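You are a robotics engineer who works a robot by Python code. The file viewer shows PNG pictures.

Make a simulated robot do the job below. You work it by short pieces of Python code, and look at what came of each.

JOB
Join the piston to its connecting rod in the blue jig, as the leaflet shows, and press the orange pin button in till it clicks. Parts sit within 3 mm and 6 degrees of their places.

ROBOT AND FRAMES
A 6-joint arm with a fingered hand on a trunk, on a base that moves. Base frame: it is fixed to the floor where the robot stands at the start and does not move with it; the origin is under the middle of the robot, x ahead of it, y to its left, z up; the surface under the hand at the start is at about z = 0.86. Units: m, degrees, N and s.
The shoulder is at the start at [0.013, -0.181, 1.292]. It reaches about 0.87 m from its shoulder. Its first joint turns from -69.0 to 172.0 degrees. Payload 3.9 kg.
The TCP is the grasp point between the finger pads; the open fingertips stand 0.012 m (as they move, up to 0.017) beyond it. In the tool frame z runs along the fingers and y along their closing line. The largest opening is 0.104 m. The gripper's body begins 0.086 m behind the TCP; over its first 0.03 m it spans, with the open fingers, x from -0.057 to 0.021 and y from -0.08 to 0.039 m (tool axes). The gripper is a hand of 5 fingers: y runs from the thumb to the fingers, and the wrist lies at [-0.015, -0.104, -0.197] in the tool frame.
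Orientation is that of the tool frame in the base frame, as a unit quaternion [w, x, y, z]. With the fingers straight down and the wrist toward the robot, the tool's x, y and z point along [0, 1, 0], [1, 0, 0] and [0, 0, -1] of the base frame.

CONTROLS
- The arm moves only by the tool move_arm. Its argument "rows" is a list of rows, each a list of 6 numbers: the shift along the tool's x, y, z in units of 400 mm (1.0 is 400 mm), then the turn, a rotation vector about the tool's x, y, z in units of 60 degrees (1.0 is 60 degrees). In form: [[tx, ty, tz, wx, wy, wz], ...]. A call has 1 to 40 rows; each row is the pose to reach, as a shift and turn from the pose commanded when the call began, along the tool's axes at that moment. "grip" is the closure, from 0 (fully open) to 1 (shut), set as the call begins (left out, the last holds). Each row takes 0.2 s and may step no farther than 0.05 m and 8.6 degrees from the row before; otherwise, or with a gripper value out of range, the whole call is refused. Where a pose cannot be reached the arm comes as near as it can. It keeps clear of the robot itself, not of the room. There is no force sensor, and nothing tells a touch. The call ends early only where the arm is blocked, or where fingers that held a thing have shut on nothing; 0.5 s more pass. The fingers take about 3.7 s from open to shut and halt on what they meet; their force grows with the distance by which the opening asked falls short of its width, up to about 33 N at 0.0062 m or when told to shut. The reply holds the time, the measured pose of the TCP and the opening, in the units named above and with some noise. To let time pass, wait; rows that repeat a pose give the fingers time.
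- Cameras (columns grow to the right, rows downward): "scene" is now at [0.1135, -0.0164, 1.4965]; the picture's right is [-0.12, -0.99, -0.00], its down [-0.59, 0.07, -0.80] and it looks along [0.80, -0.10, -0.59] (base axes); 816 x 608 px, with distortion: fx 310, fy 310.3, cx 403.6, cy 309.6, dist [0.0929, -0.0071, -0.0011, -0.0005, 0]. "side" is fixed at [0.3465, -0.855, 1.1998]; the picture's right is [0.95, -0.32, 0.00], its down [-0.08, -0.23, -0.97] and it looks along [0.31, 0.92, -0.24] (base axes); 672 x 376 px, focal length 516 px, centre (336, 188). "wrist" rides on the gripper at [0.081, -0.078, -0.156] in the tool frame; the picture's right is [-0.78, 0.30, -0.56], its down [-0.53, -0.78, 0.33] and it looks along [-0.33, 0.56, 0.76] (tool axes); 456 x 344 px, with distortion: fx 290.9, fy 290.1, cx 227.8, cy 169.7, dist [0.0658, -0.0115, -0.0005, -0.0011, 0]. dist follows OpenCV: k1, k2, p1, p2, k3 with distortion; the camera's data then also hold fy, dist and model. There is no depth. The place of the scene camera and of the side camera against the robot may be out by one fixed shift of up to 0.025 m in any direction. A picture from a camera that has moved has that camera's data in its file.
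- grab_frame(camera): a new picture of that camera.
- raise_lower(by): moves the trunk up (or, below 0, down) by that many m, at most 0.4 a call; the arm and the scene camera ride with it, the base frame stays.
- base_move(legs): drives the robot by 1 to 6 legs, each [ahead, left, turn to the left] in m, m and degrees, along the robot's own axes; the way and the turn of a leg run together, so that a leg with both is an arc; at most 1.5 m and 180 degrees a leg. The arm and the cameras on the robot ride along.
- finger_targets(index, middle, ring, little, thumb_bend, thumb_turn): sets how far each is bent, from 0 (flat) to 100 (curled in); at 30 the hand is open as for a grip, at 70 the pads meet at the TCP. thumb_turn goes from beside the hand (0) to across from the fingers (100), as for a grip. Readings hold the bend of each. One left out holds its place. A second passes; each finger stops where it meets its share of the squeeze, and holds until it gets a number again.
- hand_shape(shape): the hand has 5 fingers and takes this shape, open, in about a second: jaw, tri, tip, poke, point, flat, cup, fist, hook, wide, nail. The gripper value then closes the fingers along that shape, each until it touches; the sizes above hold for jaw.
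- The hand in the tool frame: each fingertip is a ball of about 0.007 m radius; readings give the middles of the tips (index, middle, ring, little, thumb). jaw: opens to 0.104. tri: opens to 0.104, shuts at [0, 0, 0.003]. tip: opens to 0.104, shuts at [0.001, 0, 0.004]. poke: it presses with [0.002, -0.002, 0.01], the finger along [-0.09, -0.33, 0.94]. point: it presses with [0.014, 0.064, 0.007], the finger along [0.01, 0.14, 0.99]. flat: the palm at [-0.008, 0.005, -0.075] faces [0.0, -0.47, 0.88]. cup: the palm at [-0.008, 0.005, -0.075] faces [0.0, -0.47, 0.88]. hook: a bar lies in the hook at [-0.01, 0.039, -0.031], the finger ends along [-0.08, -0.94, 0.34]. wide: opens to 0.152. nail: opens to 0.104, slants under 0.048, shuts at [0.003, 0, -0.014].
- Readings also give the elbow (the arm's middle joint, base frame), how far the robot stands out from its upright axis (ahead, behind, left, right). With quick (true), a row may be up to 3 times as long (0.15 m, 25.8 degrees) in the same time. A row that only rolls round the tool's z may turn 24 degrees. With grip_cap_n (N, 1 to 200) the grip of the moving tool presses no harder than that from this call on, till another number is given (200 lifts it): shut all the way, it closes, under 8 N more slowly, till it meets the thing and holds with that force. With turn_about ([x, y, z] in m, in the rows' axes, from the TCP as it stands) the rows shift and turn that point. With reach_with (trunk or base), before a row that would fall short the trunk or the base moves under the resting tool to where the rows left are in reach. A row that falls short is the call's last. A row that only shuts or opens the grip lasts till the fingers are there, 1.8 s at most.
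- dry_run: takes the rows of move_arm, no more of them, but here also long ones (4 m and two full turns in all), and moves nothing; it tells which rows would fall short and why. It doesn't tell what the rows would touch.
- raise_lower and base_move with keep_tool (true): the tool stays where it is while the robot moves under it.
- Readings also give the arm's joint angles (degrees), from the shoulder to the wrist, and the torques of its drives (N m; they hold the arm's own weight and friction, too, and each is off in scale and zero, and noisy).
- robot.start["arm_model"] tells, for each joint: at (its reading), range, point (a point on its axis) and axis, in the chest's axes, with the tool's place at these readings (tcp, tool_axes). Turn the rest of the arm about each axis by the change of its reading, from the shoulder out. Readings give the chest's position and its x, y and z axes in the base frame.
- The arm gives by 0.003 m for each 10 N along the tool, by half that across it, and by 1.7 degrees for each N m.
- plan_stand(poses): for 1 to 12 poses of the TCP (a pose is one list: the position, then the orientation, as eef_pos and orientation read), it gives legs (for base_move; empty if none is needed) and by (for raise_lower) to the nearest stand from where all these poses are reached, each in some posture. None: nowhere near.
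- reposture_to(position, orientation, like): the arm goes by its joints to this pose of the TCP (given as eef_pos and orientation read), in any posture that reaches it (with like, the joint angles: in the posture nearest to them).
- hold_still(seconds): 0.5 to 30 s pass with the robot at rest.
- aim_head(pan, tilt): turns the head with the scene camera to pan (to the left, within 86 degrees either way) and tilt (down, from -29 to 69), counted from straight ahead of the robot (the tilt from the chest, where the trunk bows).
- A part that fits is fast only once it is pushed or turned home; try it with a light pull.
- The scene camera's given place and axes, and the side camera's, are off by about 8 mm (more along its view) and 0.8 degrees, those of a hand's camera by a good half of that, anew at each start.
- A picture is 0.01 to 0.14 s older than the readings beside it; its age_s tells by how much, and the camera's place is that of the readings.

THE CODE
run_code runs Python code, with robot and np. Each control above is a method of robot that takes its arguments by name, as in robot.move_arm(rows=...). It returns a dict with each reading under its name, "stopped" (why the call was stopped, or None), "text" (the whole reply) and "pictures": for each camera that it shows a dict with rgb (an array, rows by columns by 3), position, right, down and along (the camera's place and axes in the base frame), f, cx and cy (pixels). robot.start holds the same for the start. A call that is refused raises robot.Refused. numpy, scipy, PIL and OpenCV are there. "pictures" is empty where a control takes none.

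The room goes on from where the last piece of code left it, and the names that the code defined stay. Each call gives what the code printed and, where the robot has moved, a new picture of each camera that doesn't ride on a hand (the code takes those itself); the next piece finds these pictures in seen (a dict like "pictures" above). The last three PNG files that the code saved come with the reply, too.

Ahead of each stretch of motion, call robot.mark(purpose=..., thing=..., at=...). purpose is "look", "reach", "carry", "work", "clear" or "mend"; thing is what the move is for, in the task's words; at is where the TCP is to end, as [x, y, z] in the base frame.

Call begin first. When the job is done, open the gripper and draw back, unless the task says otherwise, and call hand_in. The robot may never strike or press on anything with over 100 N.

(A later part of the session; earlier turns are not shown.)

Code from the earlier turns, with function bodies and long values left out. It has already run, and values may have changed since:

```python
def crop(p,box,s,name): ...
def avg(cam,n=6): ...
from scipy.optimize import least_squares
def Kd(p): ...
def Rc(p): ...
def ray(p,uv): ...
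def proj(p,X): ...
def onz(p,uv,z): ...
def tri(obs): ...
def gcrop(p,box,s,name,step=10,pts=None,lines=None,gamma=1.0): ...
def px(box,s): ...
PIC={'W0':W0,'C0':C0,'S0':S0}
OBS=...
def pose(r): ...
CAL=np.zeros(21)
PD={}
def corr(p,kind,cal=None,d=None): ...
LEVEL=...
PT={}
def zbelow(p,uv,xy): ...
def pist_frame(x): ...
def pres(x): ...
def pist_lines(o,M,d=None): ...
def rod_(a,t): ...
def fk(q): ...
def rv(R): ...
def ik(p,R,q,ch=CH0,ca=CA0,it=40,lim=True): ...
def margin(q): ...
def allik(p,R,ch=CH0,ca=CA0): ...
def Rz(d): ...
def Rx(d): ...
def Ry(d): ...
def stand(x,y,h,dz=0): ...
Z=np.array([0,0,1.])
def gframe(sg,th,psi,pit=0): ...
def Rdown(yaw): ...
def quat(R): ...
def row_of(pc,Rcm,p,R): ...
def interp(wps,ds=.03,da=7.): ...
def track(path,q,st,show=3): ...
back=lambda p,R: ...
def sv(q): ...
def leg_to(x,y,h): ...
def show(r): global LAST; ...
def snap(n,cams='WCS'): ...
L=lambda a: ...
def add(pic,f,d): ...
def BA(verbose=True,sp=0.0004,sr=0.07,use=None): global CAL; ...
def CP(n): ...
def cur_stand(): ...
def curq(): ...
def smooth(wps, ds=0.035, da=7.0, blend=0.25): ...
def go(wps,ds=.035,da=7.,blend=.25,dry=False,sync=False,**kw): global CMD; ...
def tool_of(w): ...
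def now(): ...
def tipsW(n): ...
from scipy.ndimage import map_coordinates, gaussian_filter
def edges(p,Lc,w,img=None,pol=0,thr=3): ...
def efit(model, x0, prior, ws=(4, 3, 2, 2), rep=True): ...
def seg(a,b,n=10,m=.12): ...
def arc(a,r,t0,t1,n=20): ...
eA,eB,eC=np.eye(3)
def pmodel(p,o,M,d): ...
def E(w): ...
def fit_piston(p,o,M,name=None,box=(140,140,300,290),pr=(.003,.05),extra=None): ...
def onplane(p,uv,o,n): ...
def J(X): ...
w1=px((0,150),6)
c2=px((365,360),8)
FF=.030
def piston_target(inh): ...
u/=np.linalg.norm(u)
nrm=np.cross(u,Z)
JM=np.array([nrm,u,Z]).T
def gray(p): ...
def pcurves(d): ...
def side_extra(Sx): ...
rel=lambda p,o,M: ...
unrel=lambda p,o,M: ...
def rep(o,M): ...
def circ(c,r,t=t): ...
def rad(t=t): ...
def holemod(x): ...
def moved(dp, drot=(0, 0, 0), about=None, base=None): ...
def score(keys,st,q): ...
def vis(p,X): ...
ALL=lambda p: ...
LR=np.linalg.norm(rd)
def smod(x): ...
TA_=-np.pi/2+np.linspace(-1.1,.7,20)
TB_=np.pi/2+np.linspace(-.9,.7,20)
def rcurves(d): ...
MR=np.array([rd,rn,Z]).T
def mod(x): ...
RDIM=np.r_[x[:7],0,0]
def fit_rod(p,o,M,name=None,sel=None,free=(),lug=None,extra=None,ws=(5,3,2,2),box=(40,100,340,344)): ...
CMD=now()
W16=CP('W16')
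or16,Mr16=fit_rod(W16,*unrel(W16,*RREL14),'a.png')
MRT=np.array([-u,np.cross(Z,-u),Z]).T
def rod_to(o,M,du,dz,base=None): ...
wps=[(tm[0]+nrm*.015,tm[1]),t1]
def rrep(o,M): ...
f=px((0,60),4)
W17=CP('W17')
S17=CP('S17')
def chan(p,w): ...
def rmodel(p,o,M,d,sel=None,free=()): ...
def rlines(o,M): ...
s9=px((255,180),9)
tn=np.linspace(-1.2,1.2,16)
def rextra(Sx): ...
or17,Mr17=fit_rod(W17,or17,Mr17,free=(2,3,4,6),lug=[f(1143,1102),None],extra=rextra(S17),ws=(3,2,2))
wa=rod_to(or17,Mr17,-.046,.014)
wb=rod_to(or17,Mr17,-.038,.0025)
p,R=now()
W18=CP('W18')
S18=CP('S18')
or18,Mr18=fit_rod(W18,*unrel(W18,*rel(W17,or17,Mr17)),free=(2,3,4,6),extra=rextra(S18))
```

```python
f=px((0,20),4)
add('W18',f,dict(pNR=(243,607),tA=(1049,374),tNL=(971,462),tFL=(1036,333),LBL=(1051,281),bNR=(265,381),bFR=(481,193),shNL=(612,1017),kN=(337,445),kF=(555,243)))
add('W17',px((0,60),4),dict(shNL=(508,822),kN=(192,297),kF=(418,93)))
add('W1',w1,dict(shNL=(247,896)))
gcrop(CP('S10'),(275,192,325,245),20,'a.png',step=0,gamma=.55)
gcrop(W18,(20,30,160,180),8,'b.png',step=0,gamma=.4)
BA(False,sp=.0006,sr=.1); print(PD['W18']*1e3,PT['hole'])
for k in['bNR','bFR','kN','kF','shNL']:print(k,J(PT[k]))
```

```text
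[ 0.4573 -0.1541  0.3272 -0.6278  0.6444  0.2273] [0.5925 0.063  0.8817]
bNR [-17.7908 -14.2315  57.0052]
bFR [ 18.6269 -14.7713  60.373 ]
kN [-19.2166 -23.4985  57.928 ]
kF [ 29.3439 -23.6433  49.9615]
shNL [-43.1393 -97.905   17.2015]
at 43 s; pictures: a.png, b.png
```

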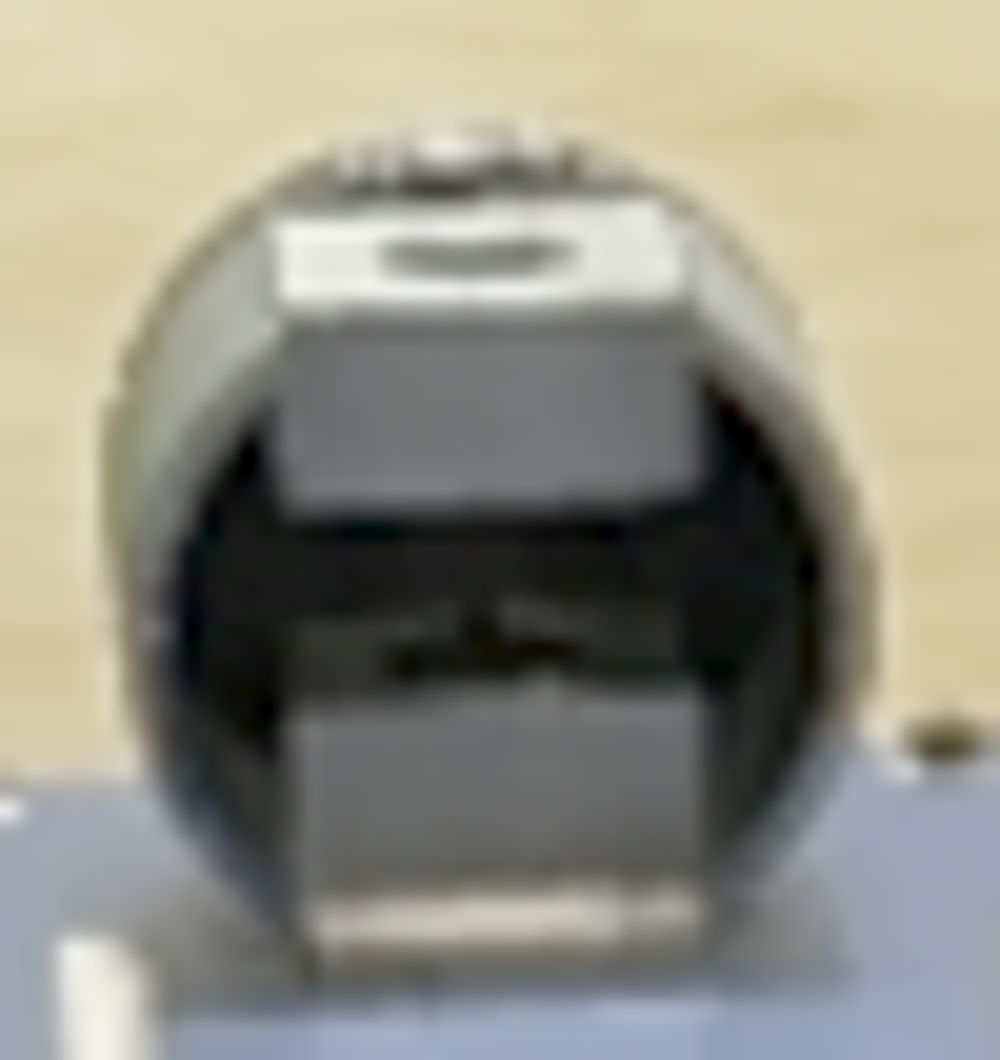

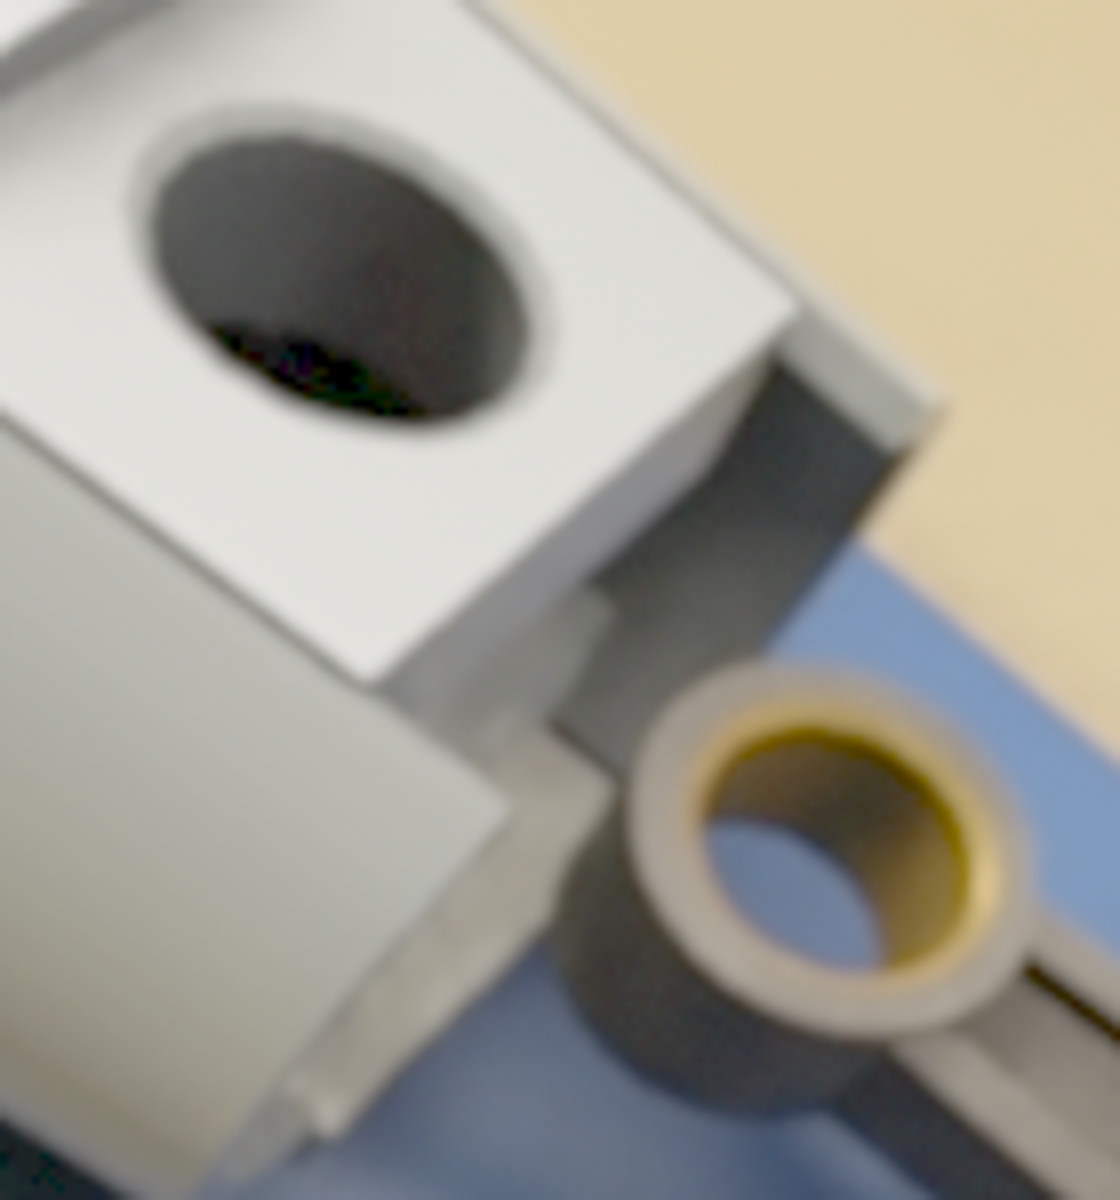

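```python
s20=px((275,192),20); f8=px((20,30),8)
add('S0',s20,dict(bNR=(281,309),bFR=(692,299),bore=(478,253)))
add('W18',f8,dict(bNR=(368,684),bFR=(801,305),bore=(340,269)))
add('W17',px((0,60),4),dict(bNR=(116,239)))
OBS.pop('kF');PT.pop('kF');OBS.pop('kN');PT.pop('kN');OBS.pop('shNL');PT.pop('shNL')
LEVEL.append(['bNR','bFR','bore'])
BA(False,sp=.0006,sr=.1); W18=CP('W18');S18=CP('S18');S10=CP('S10');HOLE=PT['hole'].copy(); print(PD['W18']*1e3)
for k in['bNR','bFR','bore']:print(k,J(PT[k]))
for nm,q in[('upper boss low edge',(490,510)),('lower boss top edge',(495,697)),('flat',(500,893))]: print(nm,J(onplane(S10,s20(*q),PT['bNR'],u)))
zt=PT['bore'][2]; an=np.arctan2(nrm[1],nrm[0]); tfar=an+np.linspace(-1.5,1.5,24)
def bmod(x): return [(W18,circ(np.r_[x[:2],zt],x[2],tfar),rad(tfar),None),(W18,circ(np.r_[x[:2],zt-x[4]],x[3]),rad(),None)]
x=efit(lambda x:bmod(x)[1:],np.r_[PT['bore'][:2],.0105,.009,.0013],[.002,.002,.001,.001,.0001],ws=(3,2,2)); print(x,J(np.r_[x[:2],zt]))
BORE=np.r_[x[:2],zt]
or18,Mr18=fit_rod(W18,or18,Mr18,free=(2,3,4,6),extra=rextra(S18)); rrep(or18,Mr18)
s14=px((265,195),14)
print('small top tri',J(tri([(W18,np.array(f8(832,846))),(S18,np.array(s14(503,330)))])[0]))
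print('small top near edge from side',J(onplane(S18,s14(508,368),or18+Mr18@[.0129,0,0],u)))
print('shelf from side',J(onplane(S18,s14(300,1022),HOLE-u*.2035,u)),J(onplane(S18,s14(960,985),HOLE-u*.2035,u)),'ring bottom',J(onplane(S18,s14(610,936),or18+Mr18@[LR+.029,0,0],u)),'ring top',J(onplane(S18,s14(600,778),or18+Mr18@[LR+.029,0,0],u)))
gcrop(W18,(20,30,160,180),8,'b.png',step=0,gamma=.4,lines=[m[1] for m in bmod(x)]+rlines(or18,Mr18)[:1])
```

```text
[ 0.4447 -0.1192  0.2564 -0.1902  0.3762 -0.0332]
bNR [-19.3957 -14.8002  59.8141]
bFR [ 19.1444 -14.6694  59.7205]
bore [-0.5516  0.9709 59.7838]
upper boss low edge [ -0.3336 -14.8002  39.4846]
lower boss top edge [ -0.2341 -14.8002  20.9118]
flat [ -0.1517 -14.8002   1.2614]
edge res [(40, 0.01)]
sd [0.0001 0.0001 0.001  0.     0.0001]
[0.5926 0.0637 0.0105 0.0089 0.0013] [-0.1104  0.5694 59.7838]
edge res [(40, 0.64), (20, 0.04), (17, -0.43), (20, -0.55), (15, -0.03), (16, -0.17), (12, -0.05), (40, 0.47), (13, 0.27), (16, 0.22), (4, 0.55), (8, -0.25)] 
sd [0.0001 0.0001 0.0002 0.0023 0.0041 0.0018] shift [ 0.43 -0.15  0.12] rot(rod axes) [ 0.01  0.06 -0.03]
small end mid (n,u,z-FF) [  1.  -37.1   3.4] big mid [   1.1 -169.7    2.7] rot (n,u,z) [ 0.31 -0.44  0.06]
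small top tri [  0.4425 -36.5826  43.748 ]
small top near edge from side [  0.5339 -50.0859  43.0356]
shelf from side [ -34.0989 -203.5      17.4555] [  39.2352 -203.5      17.4047] ring bottom [   0.6352 -198.7294   23.6073] ring top [  -0.1735 -198.7294   42.3177]
at 43 s; pictures: b.png
```

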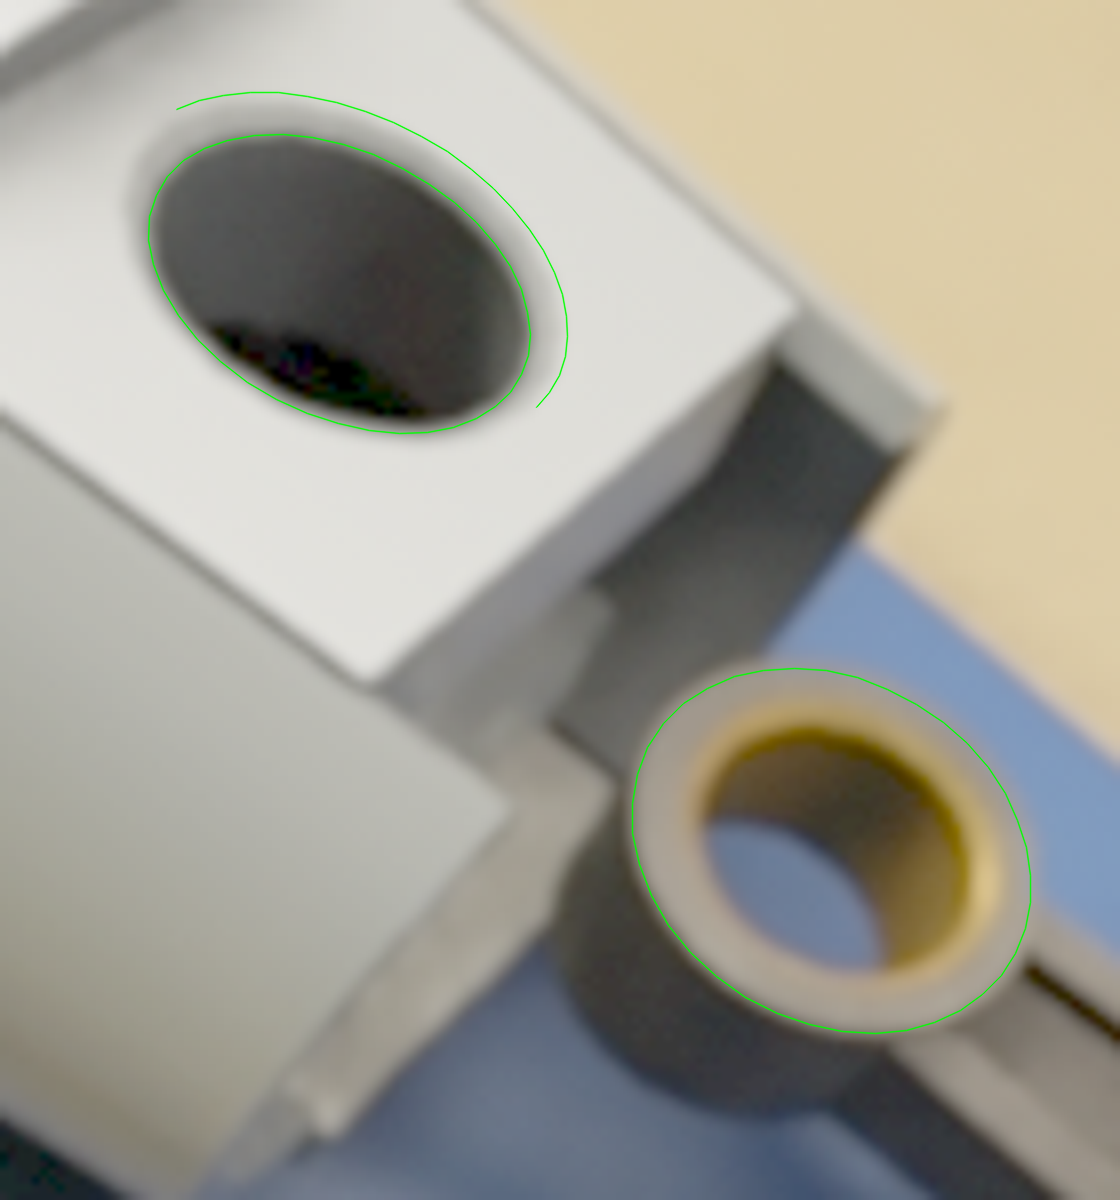

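```python
c=or18+Mr18@[0,0,-.009]
r=go([moved((-.8,3,-3.),(-.3,.3,0),c),moved((-.8,7,-3.6),(-.3,.3,0),c)],ds=.004,da=2)
snap(19); p,R=now(); print((p-CMD[0])*1e3); S19=CP('S19')
# register the wrist view on the piston's top and the jig
def topcurves():
    bn,bf=PT['bNR'],PT['bFR']
    return [(circ(BORE-Z*.0013,.0089),rad()),(seg(bn,bf,12),u),(seg(bn,bn+u*.024,10),nrm)]
def register(n,ref,boxes,zs=None):
    # pose of wrist picture n from patches of picture ref with known 3D points
    PD[n]=np.zeros(6); p=CP(n); pr=CP(ref); obs=[]
    for k in boxes:
        X=PT[k] if isinstance(k,str) else k
        g_=np.linspace(-1,1,41); d=np.linalg.norm(X-p['position']); h=d*8/290.
        P=(X+h*(g_[:,None,None]*eB+g_[None,:,None]*eA)).reshape(-1,3)
        def samp(p,off=0):
            q=proj(p,P)+off
            if q.min()<0 or q[:,0].max()>455 or q[:,1].max()>343: return None
            v=map_coordinates(gray(p),[q[:,1],q[:,0]],order=1); return (v-v.mean())/v.std()
        a=samp(pr)
        if a is None or samp(p) is None: continue
        try: s=least_squares(lambda o:samp(p,o)-a,[0.,0.],diff_step=None,x_scale=1,jac=lambda o:np.array([(samp(p,o+e*.3)-samp(p,o-e*.3))/.6 for e in np.eye(2)]).T)
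        except Exception: continue
        cc=1-(s.fun**2).mean()/2
        if cc>.93 and np.abs(s.x).max()<8: obs.append((k if isinstance(k,str) else '',X,proj(p,X)[0]+s.x))
    def res(d): return np.r_[np.concatenate([proj(corr(PIC[n],'wrist',CAL,d),X)[0]-q for _,X,q in obs])/.25,d/np.r_[[.0007]*3,[.0015]*3]]
    if obs:
        s=least_squares(res,np.zeros(6),x_scale=1e-3,loss='soft_l1'); PD[n]=s.x; print(n,'reg',[o[0] for o in obs],(s.x*1e3).round(2),'res',(s.fun[:-6]*.25).round(1))
    return CP(n)
W19=register('W19','W18',['bNR','bFR','tA','tNL','tFL','LBL','rNL'])
or19,Mr19=fit_rod(W19,*unrel(W19,*rel(W18,or18,Mr18)),free=(3,4,6),sel=(0,1,3,4,5,6),extra=rextra(S19),ws=(3,2,2)); rrep(or19,Mr19)
rrep(*unrel(W19,*rel(W18,or18,Mr18)))
gcrop(W19,(20,30,180,190),7,'a.png',step=0,gamma=.45,pts=ALL(W19),lines=rlines(or19,Mr19)[:1])
gcrop(S19,(265,195,345,275),14,'b.png',step=0,gamma=.5)
```

```text
{'stopped': None, 'time_s': 44.0, 'eef_pos': [0.5728, -0.0462, 0.9149], 'orientation': [0.019, 0.742, 0.67, -0.024], 'finger_gap': 0.0133, 'bend': [64.0, 64.0, 100.0, 100.0, 62.0, 100.0], 'joint angles': [12.1, 2.7, 0.0, 107.9, -17.9, -88.1, 25.2], 'joint torques': [13.16, 2.39, -0.88, 6.81, -1.18, 1.04, 0.01], 'robot x, y, heading': [0.0208, 0.0323, 24.8], 'chest position': [-0.0027, 0.0185, 1.2907]}
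err mm [-0.7 -0.6 -0.4] deg [ 0.21  0.06 -0.05]
[0.241  0.3307 1.8522]
W19 reg ['bNR', 'bFR', 'tA', 'tNL', 'tFL', 'LBL', 'rNL'] [-1.1  -0.28 -1.24 -1.52  3.43 -0.01] res [-0.1 -0.  -0.1  0.1 -0.1 -0.1  0.4  0.8 -0.1 -0.1  0.1  0.1  0.3 -0.1]
edge res [(39, 0.4), (14, 0.04), (20, -0.13), (15, 0.16), (16, -0.17), (4, -0.73), (40, 0.36), (16, 0.11), (7, 0.99), (6, 0.5), (8, -0.4)] 
sd [0.0002 0.0001 0.0003 0.0043 0.004  0.0025] shift [ 0.5  -0.82 -0.88] rot(rod axes) [ 0.52 -2.76  1.05]
small end mid (n,u,z-FF) [ -1.6 -30.5  -5.2] big mid [   1.  -162.9    1. ] rot (n,u,z) [-2.69 -0.42  1.12]
small end mid (n,u,z-FF) [ -0.8 -29.7  -0.4] big mid [  -0.6 -162.3   -0.6] rot (n,u,z) [0.07 0.11 0.07]
at 44 s; pictures: scene, side, a.png, b.png
```

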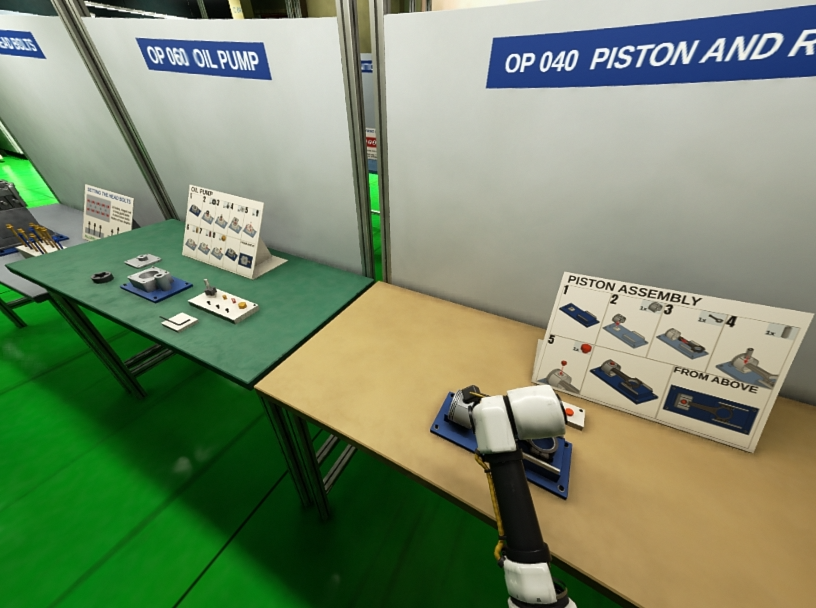

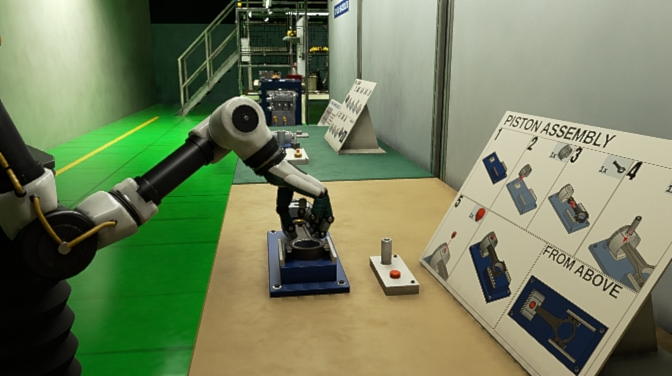

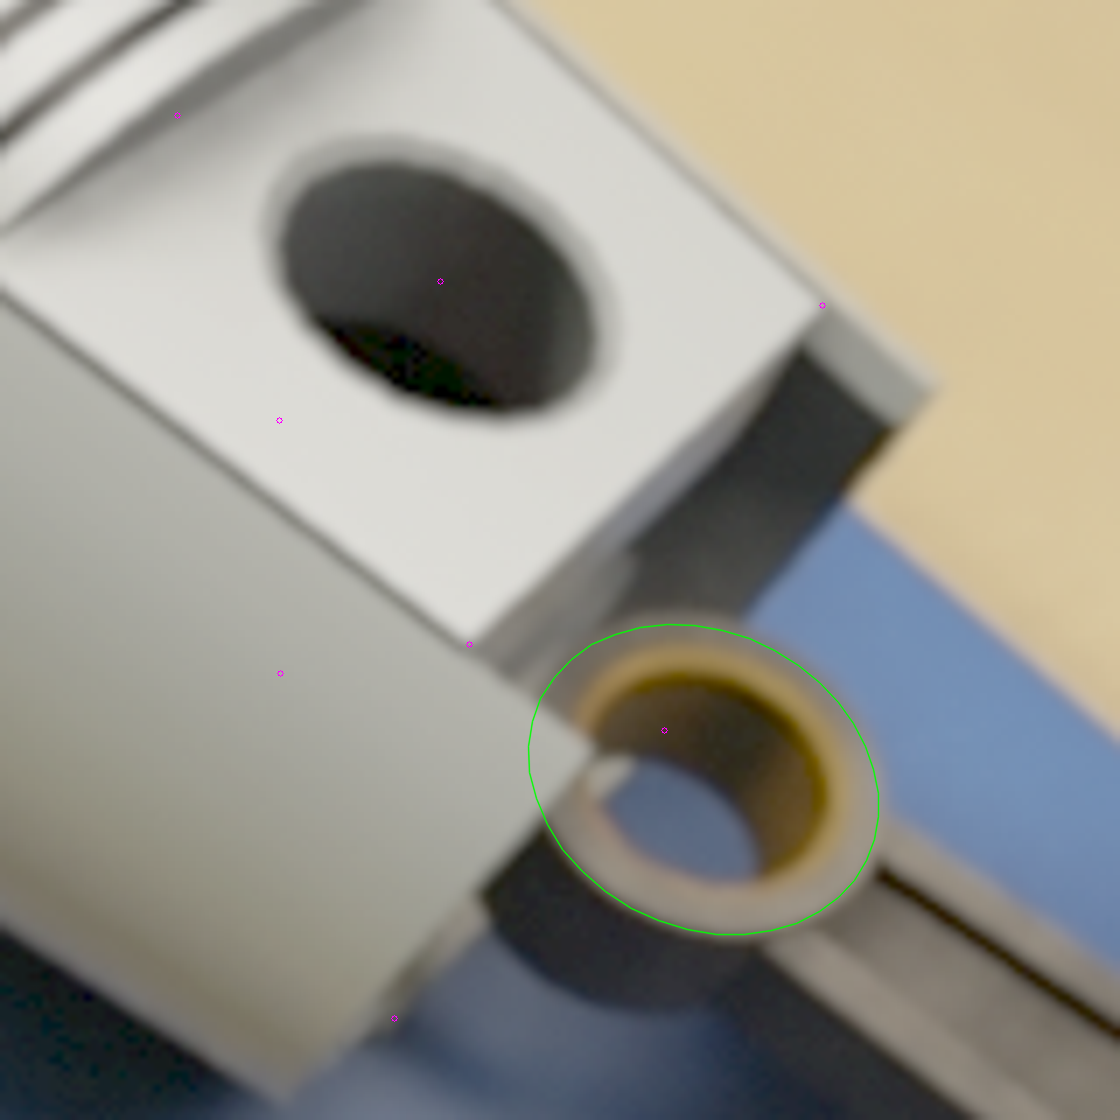

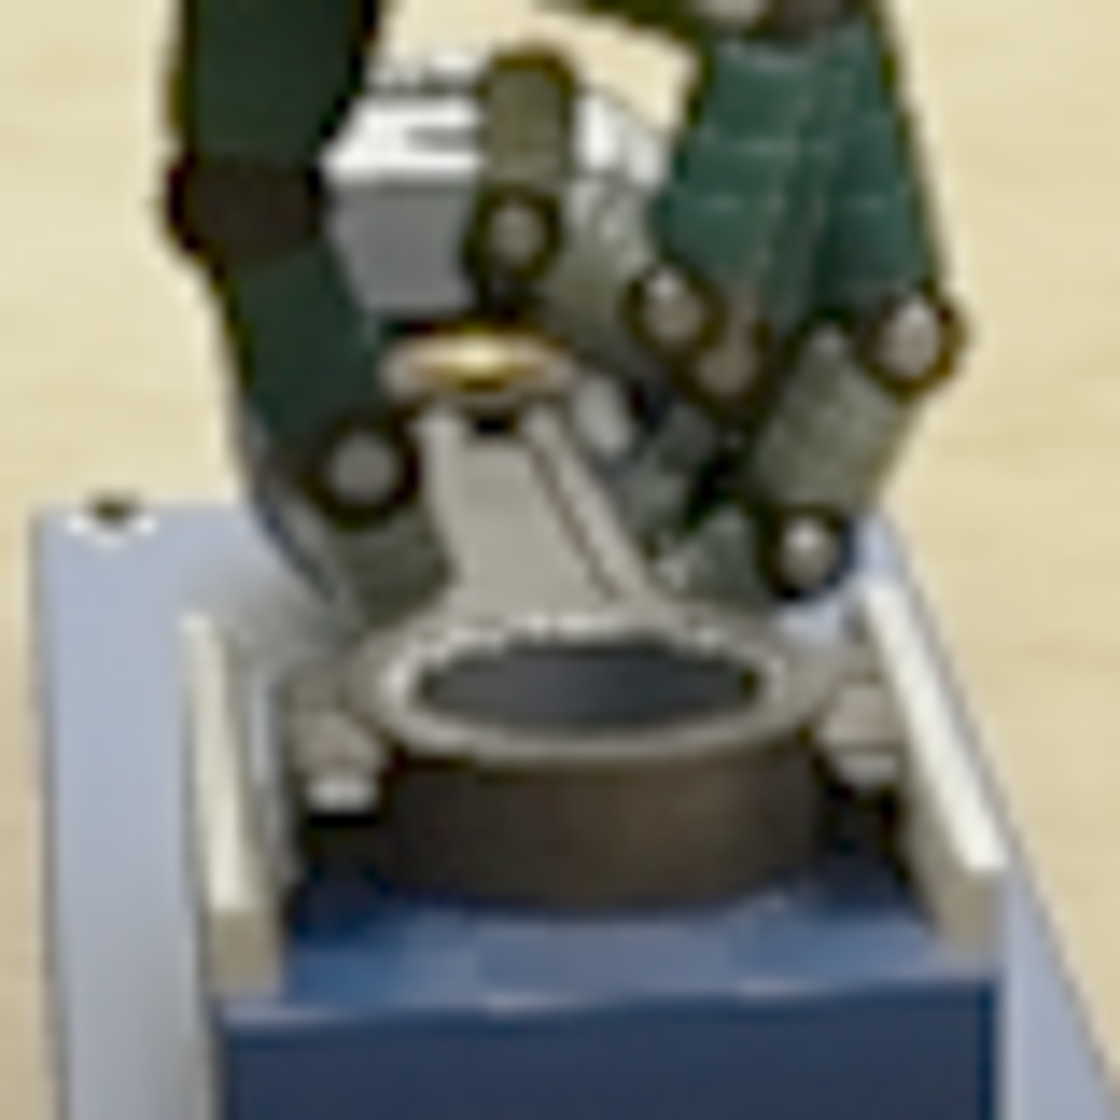

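```python
r=go([moved((.7,0,1.2),(-.25,0,0))],ds=.004,da=2)
snap(20); p,R=now(); S20=CP('S20')
W20=register('W20','W18',['bNR','bFR','tA','tNL','tFL','LBL','rNL'])
rrep(*unrel(W20,*rel(W18,or18,Mr18)))
o_a,M_a=unrel(W20,*rel(W18,or18,Mr18));o_b,M_b=unrel(W20,*rel(W19,or19,Mr19))
or20,Mr20=fit_rod(W20,(o_a+o_b)/2,E(rv(M_b@M_a.T)/2)@M_a,free=(3,4,6),sel=(0,1,3,4,5,6),extra=rextra(S20),ws=(4,3,2,2)); rrep(or20,Mr20)
gcrop(W20,(20,30,180,190),7,'a.png',step=0,gamma=.45,pts=ALL(W20),lines=rlines(or20,Mr20)[:1])
gcrop(S20,(265,195,345,275),14,'b.png',step=0,gamma=.5,pts=np.array([or20,or20+Mr20@[LR,0,0]]))
```

```text
{'stopped': None, 'time_s': 44.9, 'eef_pos': [0.5733, -0.0457, 0.9163], 'orientation': [0.022, 0.742, 0.67, -0.026], 'finger_gap': 0.0133, 'bend': [64.0, 64.0, 100.0, 100.0, 62.0, 100.0], 'joint angles': [12.3, 2.4, 0.0, 107.7, -18.6, -88.2, 25.0], 'joint torques': [13.64, 1.49, -1.24, 7.96, -1.34, 1.24, 0.05], 'robot x, y, heading': [0.0208, 0.0323, 24.8], 'chest position': [-0.0025, 0.0185, 1.2906]}
err mm [-0.9  0.1 -0.2] deg [ 0.05 -0.05 -0.05]
W20 reg ['bNR', 'bFR', 'tA', 'tNL', 'tFL', 'LBL', 'rNL'] [-0.2   1.24  0.74 -0.71  1.32  0.46] res [-0.  -0.  -0.2 -0.1 -0.1 -0.   0.6  1.1 -0.  -0.  -0.1  0.   0.4 -0.1]
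small end mid (n,u,z-FF) [ -0.1 -29.3  -0.1] big mid [  -0.1 -161.8    0.5] rot (n,u,z) [-0.23 -0.07  0.01]
edge res [(38, 0.6), (14, 0.01), (19, -0.33), (16, 0.1), (16, -0.17), (6, -0.54), (40, 0.5), (15, 0.12), (14, 0.28), (5, 0.46), (8, -0.46)] 
sd [0.0002 0.0001 0.0002 0.0027 0.0044 0.002 ] shift [-0.21 -0.14  0.07] rot(rod axes) [-0.53  0.84  0.29]
small end mid (n,u,z-FF) [ -1.1 -29.9  -1.2] big mid [   0.8 -162.4    0.6] rot (n,u,z) [-0.78  0.21  0.82]
at 45 s; pictures: scene, side, a.png, b.png
```

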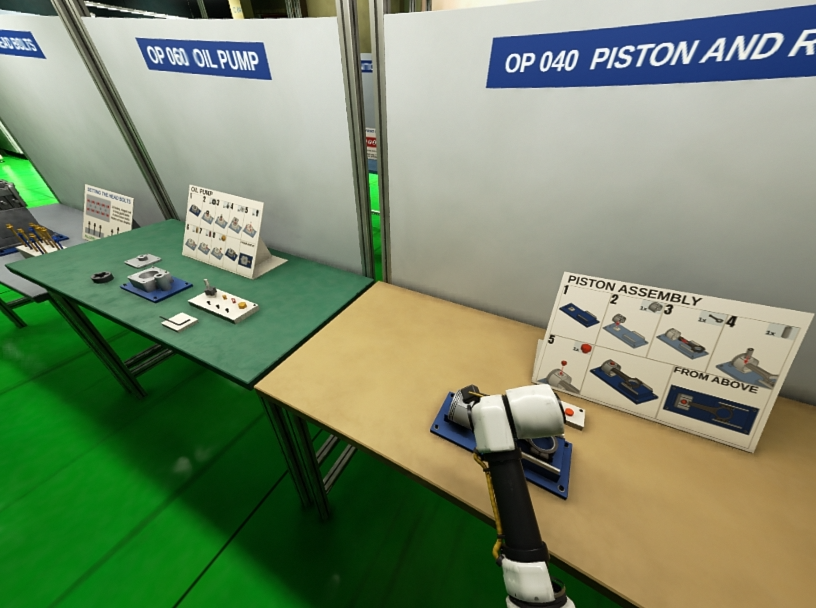

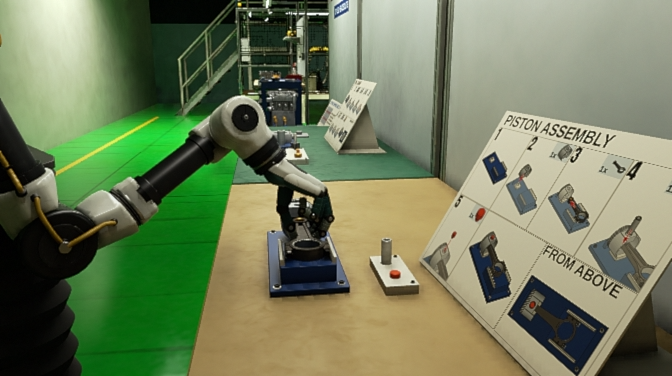

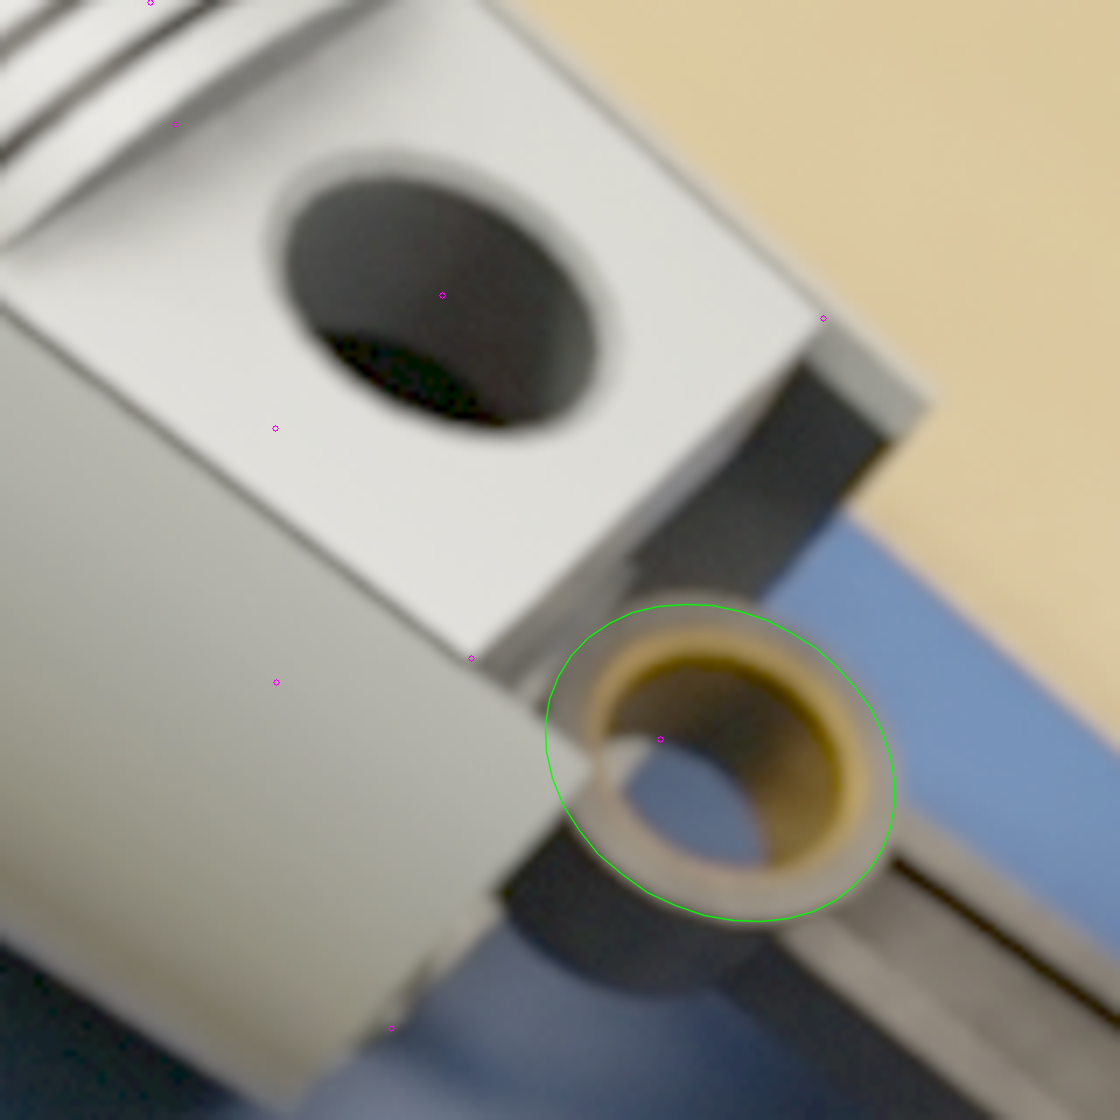

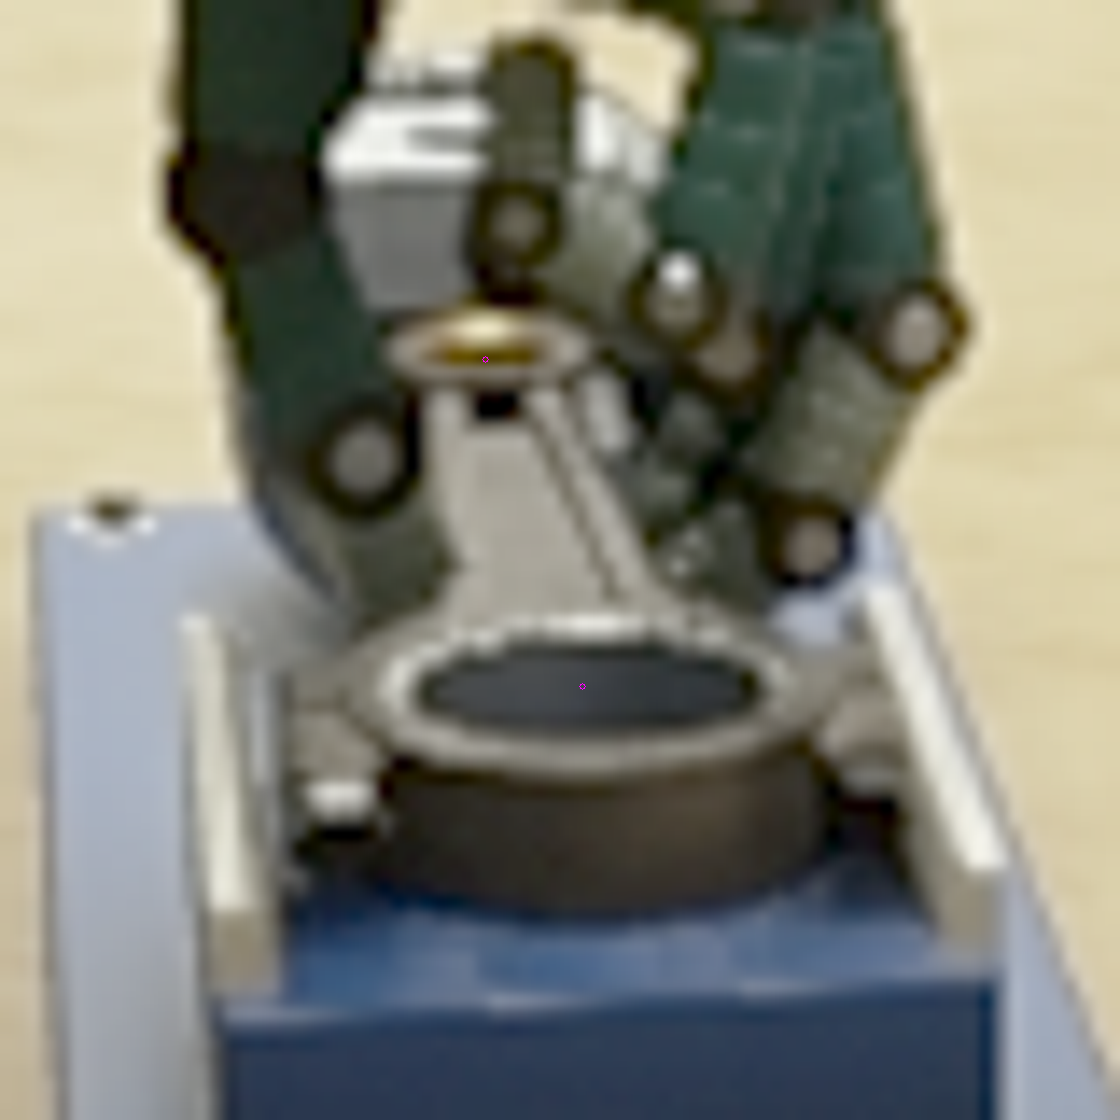

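```python
robot.mark(purpose='work',thing='connecting rod',at=L(CMD[0]+u*.030))
r=go([moved((.6,1.5,.35)),moved((.8,6,.35))],ds=.003,da=2)
snap(21); S21=CP('S21')
W21=register('W21','W18',['bNR','bFR','tA','tNL','tFL','LBL','rNL'])
rrep(*unrel(W21,*rel(W20,or20,Mr20)))
def rcurves(d):
    ri,ro,T,w0,w1,zt,zb,v0,v1=d; o=np.zeros(3); tq=np.linspace(-1.3,1.6,20)
    return [(circ(o,ri,tq),rad(tq)),(circ(o,ro,TA_),-rad(TA_)),(circ(o-Z*T,ro,TA_),rad(TA_)),(circ(o-Z*T,ri,TB_),-rad(TB_)),
      (seg([.016,w0,zt],[.068,w1,zt],16,.02)[3:],eB),(seg([.016,-w0,zt],[.068,-w1,zt],16,.02)[3:],eB),(seg([.016,-w0,zb],[.068,-w1,zb],16,.02)[3:],-eB)]
or21,Mr21=fit_rod(W21,*unrel(W21,*rel(W20,or20,Mr20)),free=(3,4,6),sel=(0,4,5,6),extra=rextra(S21),ws=(4,3,2,2)); rrep(or21,Mr21)
gcrop(W21,(20,30,180,190),7,'a.png',step=0,gamma=.45,pts=ALL(W21),lines=rlines(*unrel(W21,*rel(W20,or20,Mr20)))[:1])
gcrop(S21,(265,195,345,275),14,'b.png',step=0,gamma=.5,pts=np.array([or21,or21+Mr21@[LR,0,0]]))
```

```text
{'stopped': None, 'time_s': 46.0, 'eef_pos': [0.575, -0.0396, 0.9185], 'orientation': [0.022, 0.743, 0.668, -0.026], 'finger_gap': 0.0133, 'bend': [64.0, 64.0, 100.0, 100.0, 62.0, 100.0], 'joint angles': [13.1, 1.7, 0.0, 106.9, -19.3, -88.2, 24.8], 'joint torques': [14.46, 2.54, -1.12, 7.32, -1.33, 1.66, 0.12], 'robot x, y, heading': [0.0208, 0.0323, 24.8], 'chest position': [-0.0027, 0.0187, 1.2906]}
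err mm [-1.1  0.4  1.6] deg [ 0.04 -0.06 -0.29]
W21 reg ['bNR', 'bFR', 'tA', 'tFL', 'LBL', 'rNL'] [-0.96 -0.39  1.11 -2.29  2.43 -1.21] res [-0.  -0.2 -0.2  0.1  0.   0.2 -0.   0.1  0.1 -0.   0.6  0. ]
small end mid (n,u,z-FF) [  0.  -24.5   0.1] big mid [   1.7 -157.     2.3] rot (n,u,z) [-0.94  0.31  0.72]
edge res [(20, -0.02), (12, 0.31), (13, -0.13), (8, -0.25), (40, 0.39), (14, 0.08), (8, 0.14), (2, 0.42), (8, -0.25)] 
sd [0.0002 0.0001 0.0002 0.0031 0.0077 0.0027] shift [ 0.2   0.3  -0.52] rot(rod axes) [-1.01  0.57 -0.44]
small end mid (n,u,z-FF) [  0.8 -24.1   0.4] big mid [   1.5 -156.7    1.3] rot (n,u,z) [-0.38  1.32  0.27]
at 46 s; pictures: scene, side, a.png, b.png
```

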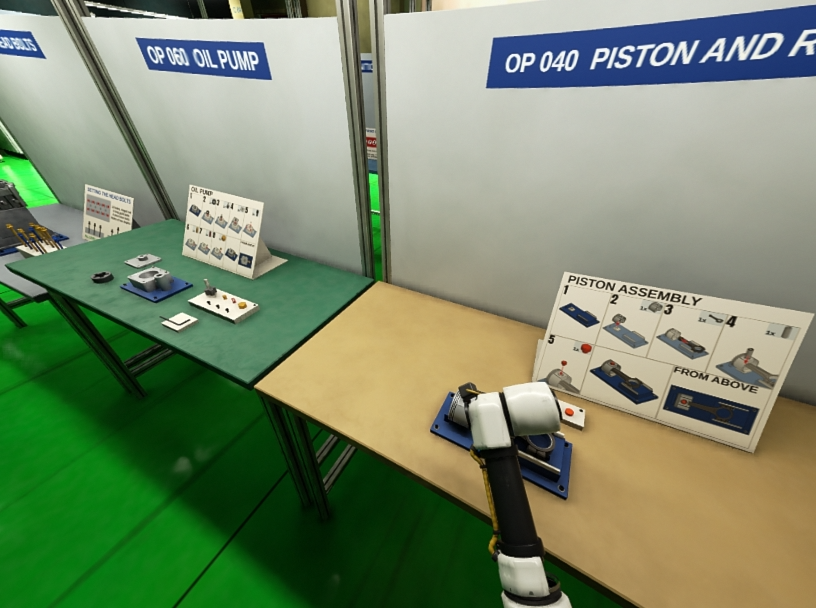

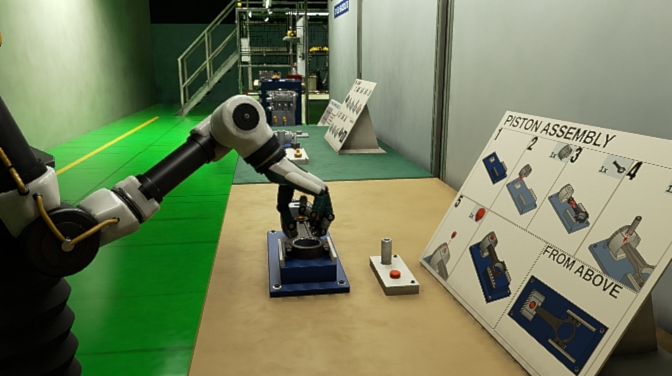

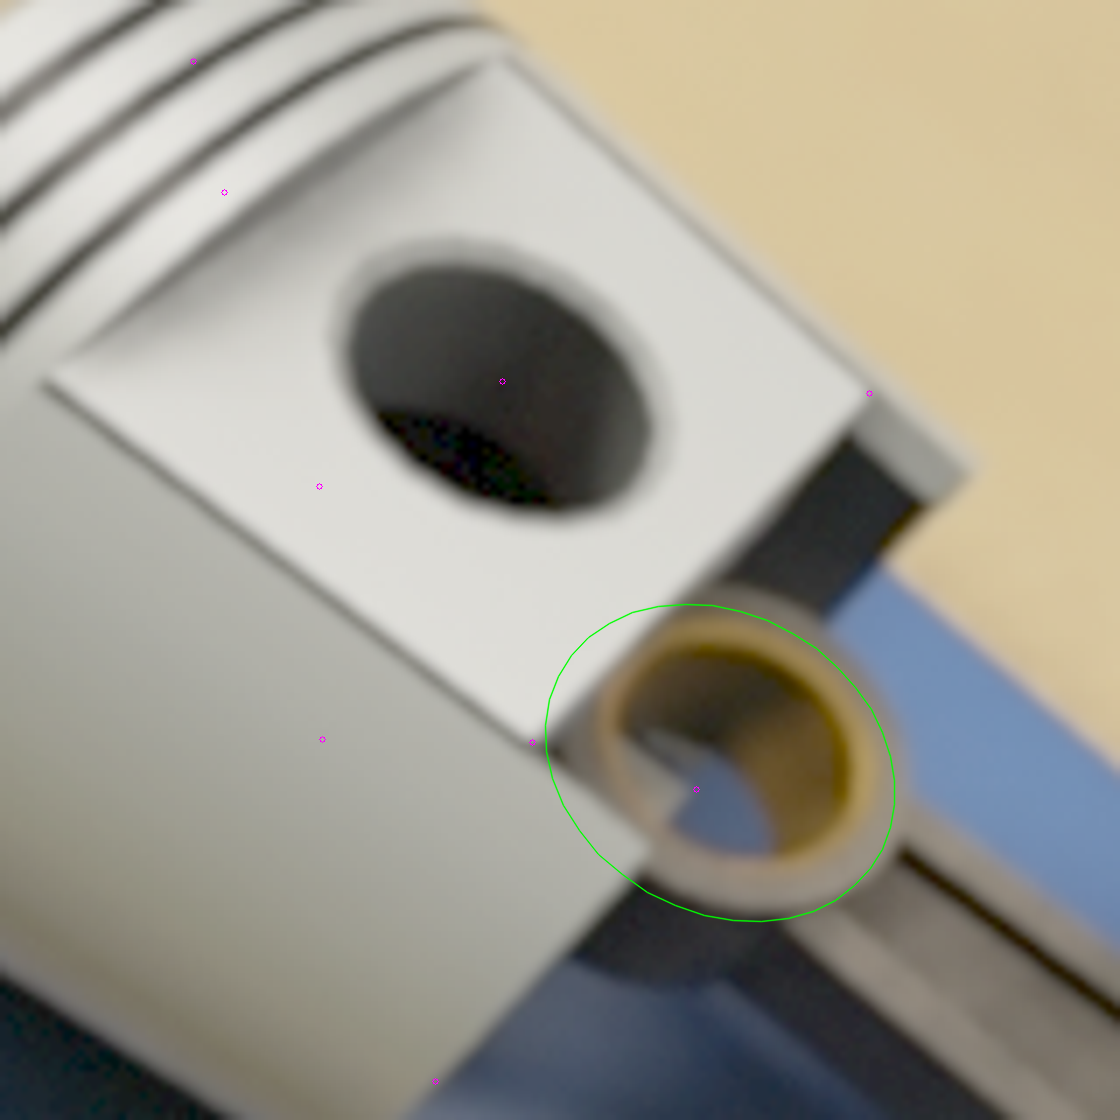

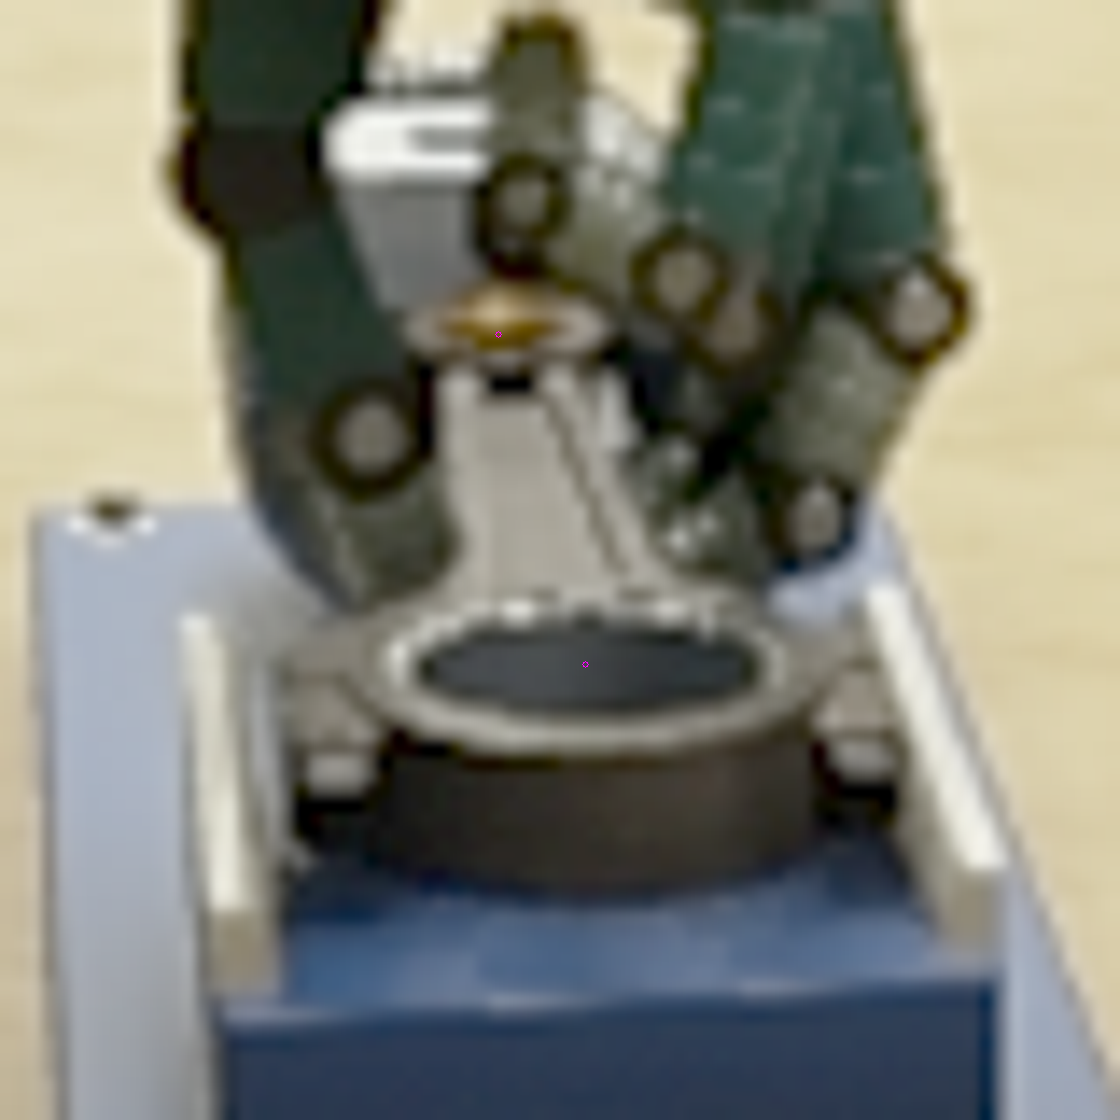

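```python
def shift(a,b,box):
    x0,y0,x1,y1=box; yy,xx=np.mgrid[y0:y1,x0:x1]; A=gray(a)[yy,xx];B=gray(b); nz=lambda v:((v-v.mean())/v.std()).ravel()
    g_=lambda o:nz(map_coordinates(B,[yy+o[1],xx+o[0]],order=1))
    s=least_squares(lambda o:g_(o)-nz(A),[0.,0.],jac=lambda o:np.array([(g_(o+e*.3)-g_(o-e*.3))/.6 for e in np.eye(2)]).T); return s.x.round(2),round(1-(s.fun**2).mean()/2,3)
sh=shift(S10,S21,(292,198,299,212)); print(sh,shift(S10,S21,(279,222,284,236)))
if abs(sh[0][1])<.3:
    r=go([moved((-.6,6,-.3)),moved((-.8,24.5,-.4))],ds=.005,da=2)
    snap(22); S22=CP('S22')
    W22=register('W22','W21',['bNR','bFR','tA','tNL','tFL','LBL','rNL'])
    rrep(*unrel(W22,*rel(W21,or21,Mr21))); print(shift(S10,S22,(292,198,299,212)))
    gcrop(W22,(0,20,340,344),4,'a.png',step=0,gamma=.45,pts=ALL(W22),lines=[m[1] for m in rmodel(W22,*unrel(W22,*rel(W21,or21,Mr21)),RDIM,sel=(4,5,6))])
    gcrop(S22,(265,195,345,275),14,'b.png',step=0,gamma=.5)
```

```text
(array([0., 0.]), np.float64(0.969)) (array([ 0.  , -0.07]), np.float64(0.997))
{'stopped': None, 'time_s': 47.8, 'eef_pos': [0.5783, -0.0178, 0.916], 'orientation': [0.023, 0.743, 0.669, -0.026], 'finger_gap': 0.0134, 'bend': [64.0, 64.0, 100.0, 100.0, 62.0, 100.0], 'joint angles': [15.4, -2.3, 0.0, 103.6, -23.1, -86.8, 24.2], 'joint torques': [13.96, 0.97, -0.27, 7.86, -1.3, 1.36, 0.08], 'robot x, y, heading': [0.0208, 0.0323, 24.8], 'chest position': [-0.0028, 0.0188, 1.2906]}
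err mm [-1.6 -2.  -0.5] deg [-0.04 -0.13 -0.21]
W22 reg ['bNR', 'bFR', 'LBL', 'rNL'] [-0.4   1.97  0.97 -0.84  3.09 -0.21] res [-0.1 -0.1 -0.3 -0.   0.   0.2  1.5  0.1]
small end mid (n,u,z-FF) [0.3 0.3 0.2] big mid [   1.  -132.3    0.8] rot (n,u,z) [-0.3   1.32  0.28]
(array([-0.98,  0.  ]), np.float64(0.924))
at 48 s; pictures: scene, side, a.png, b.png
```

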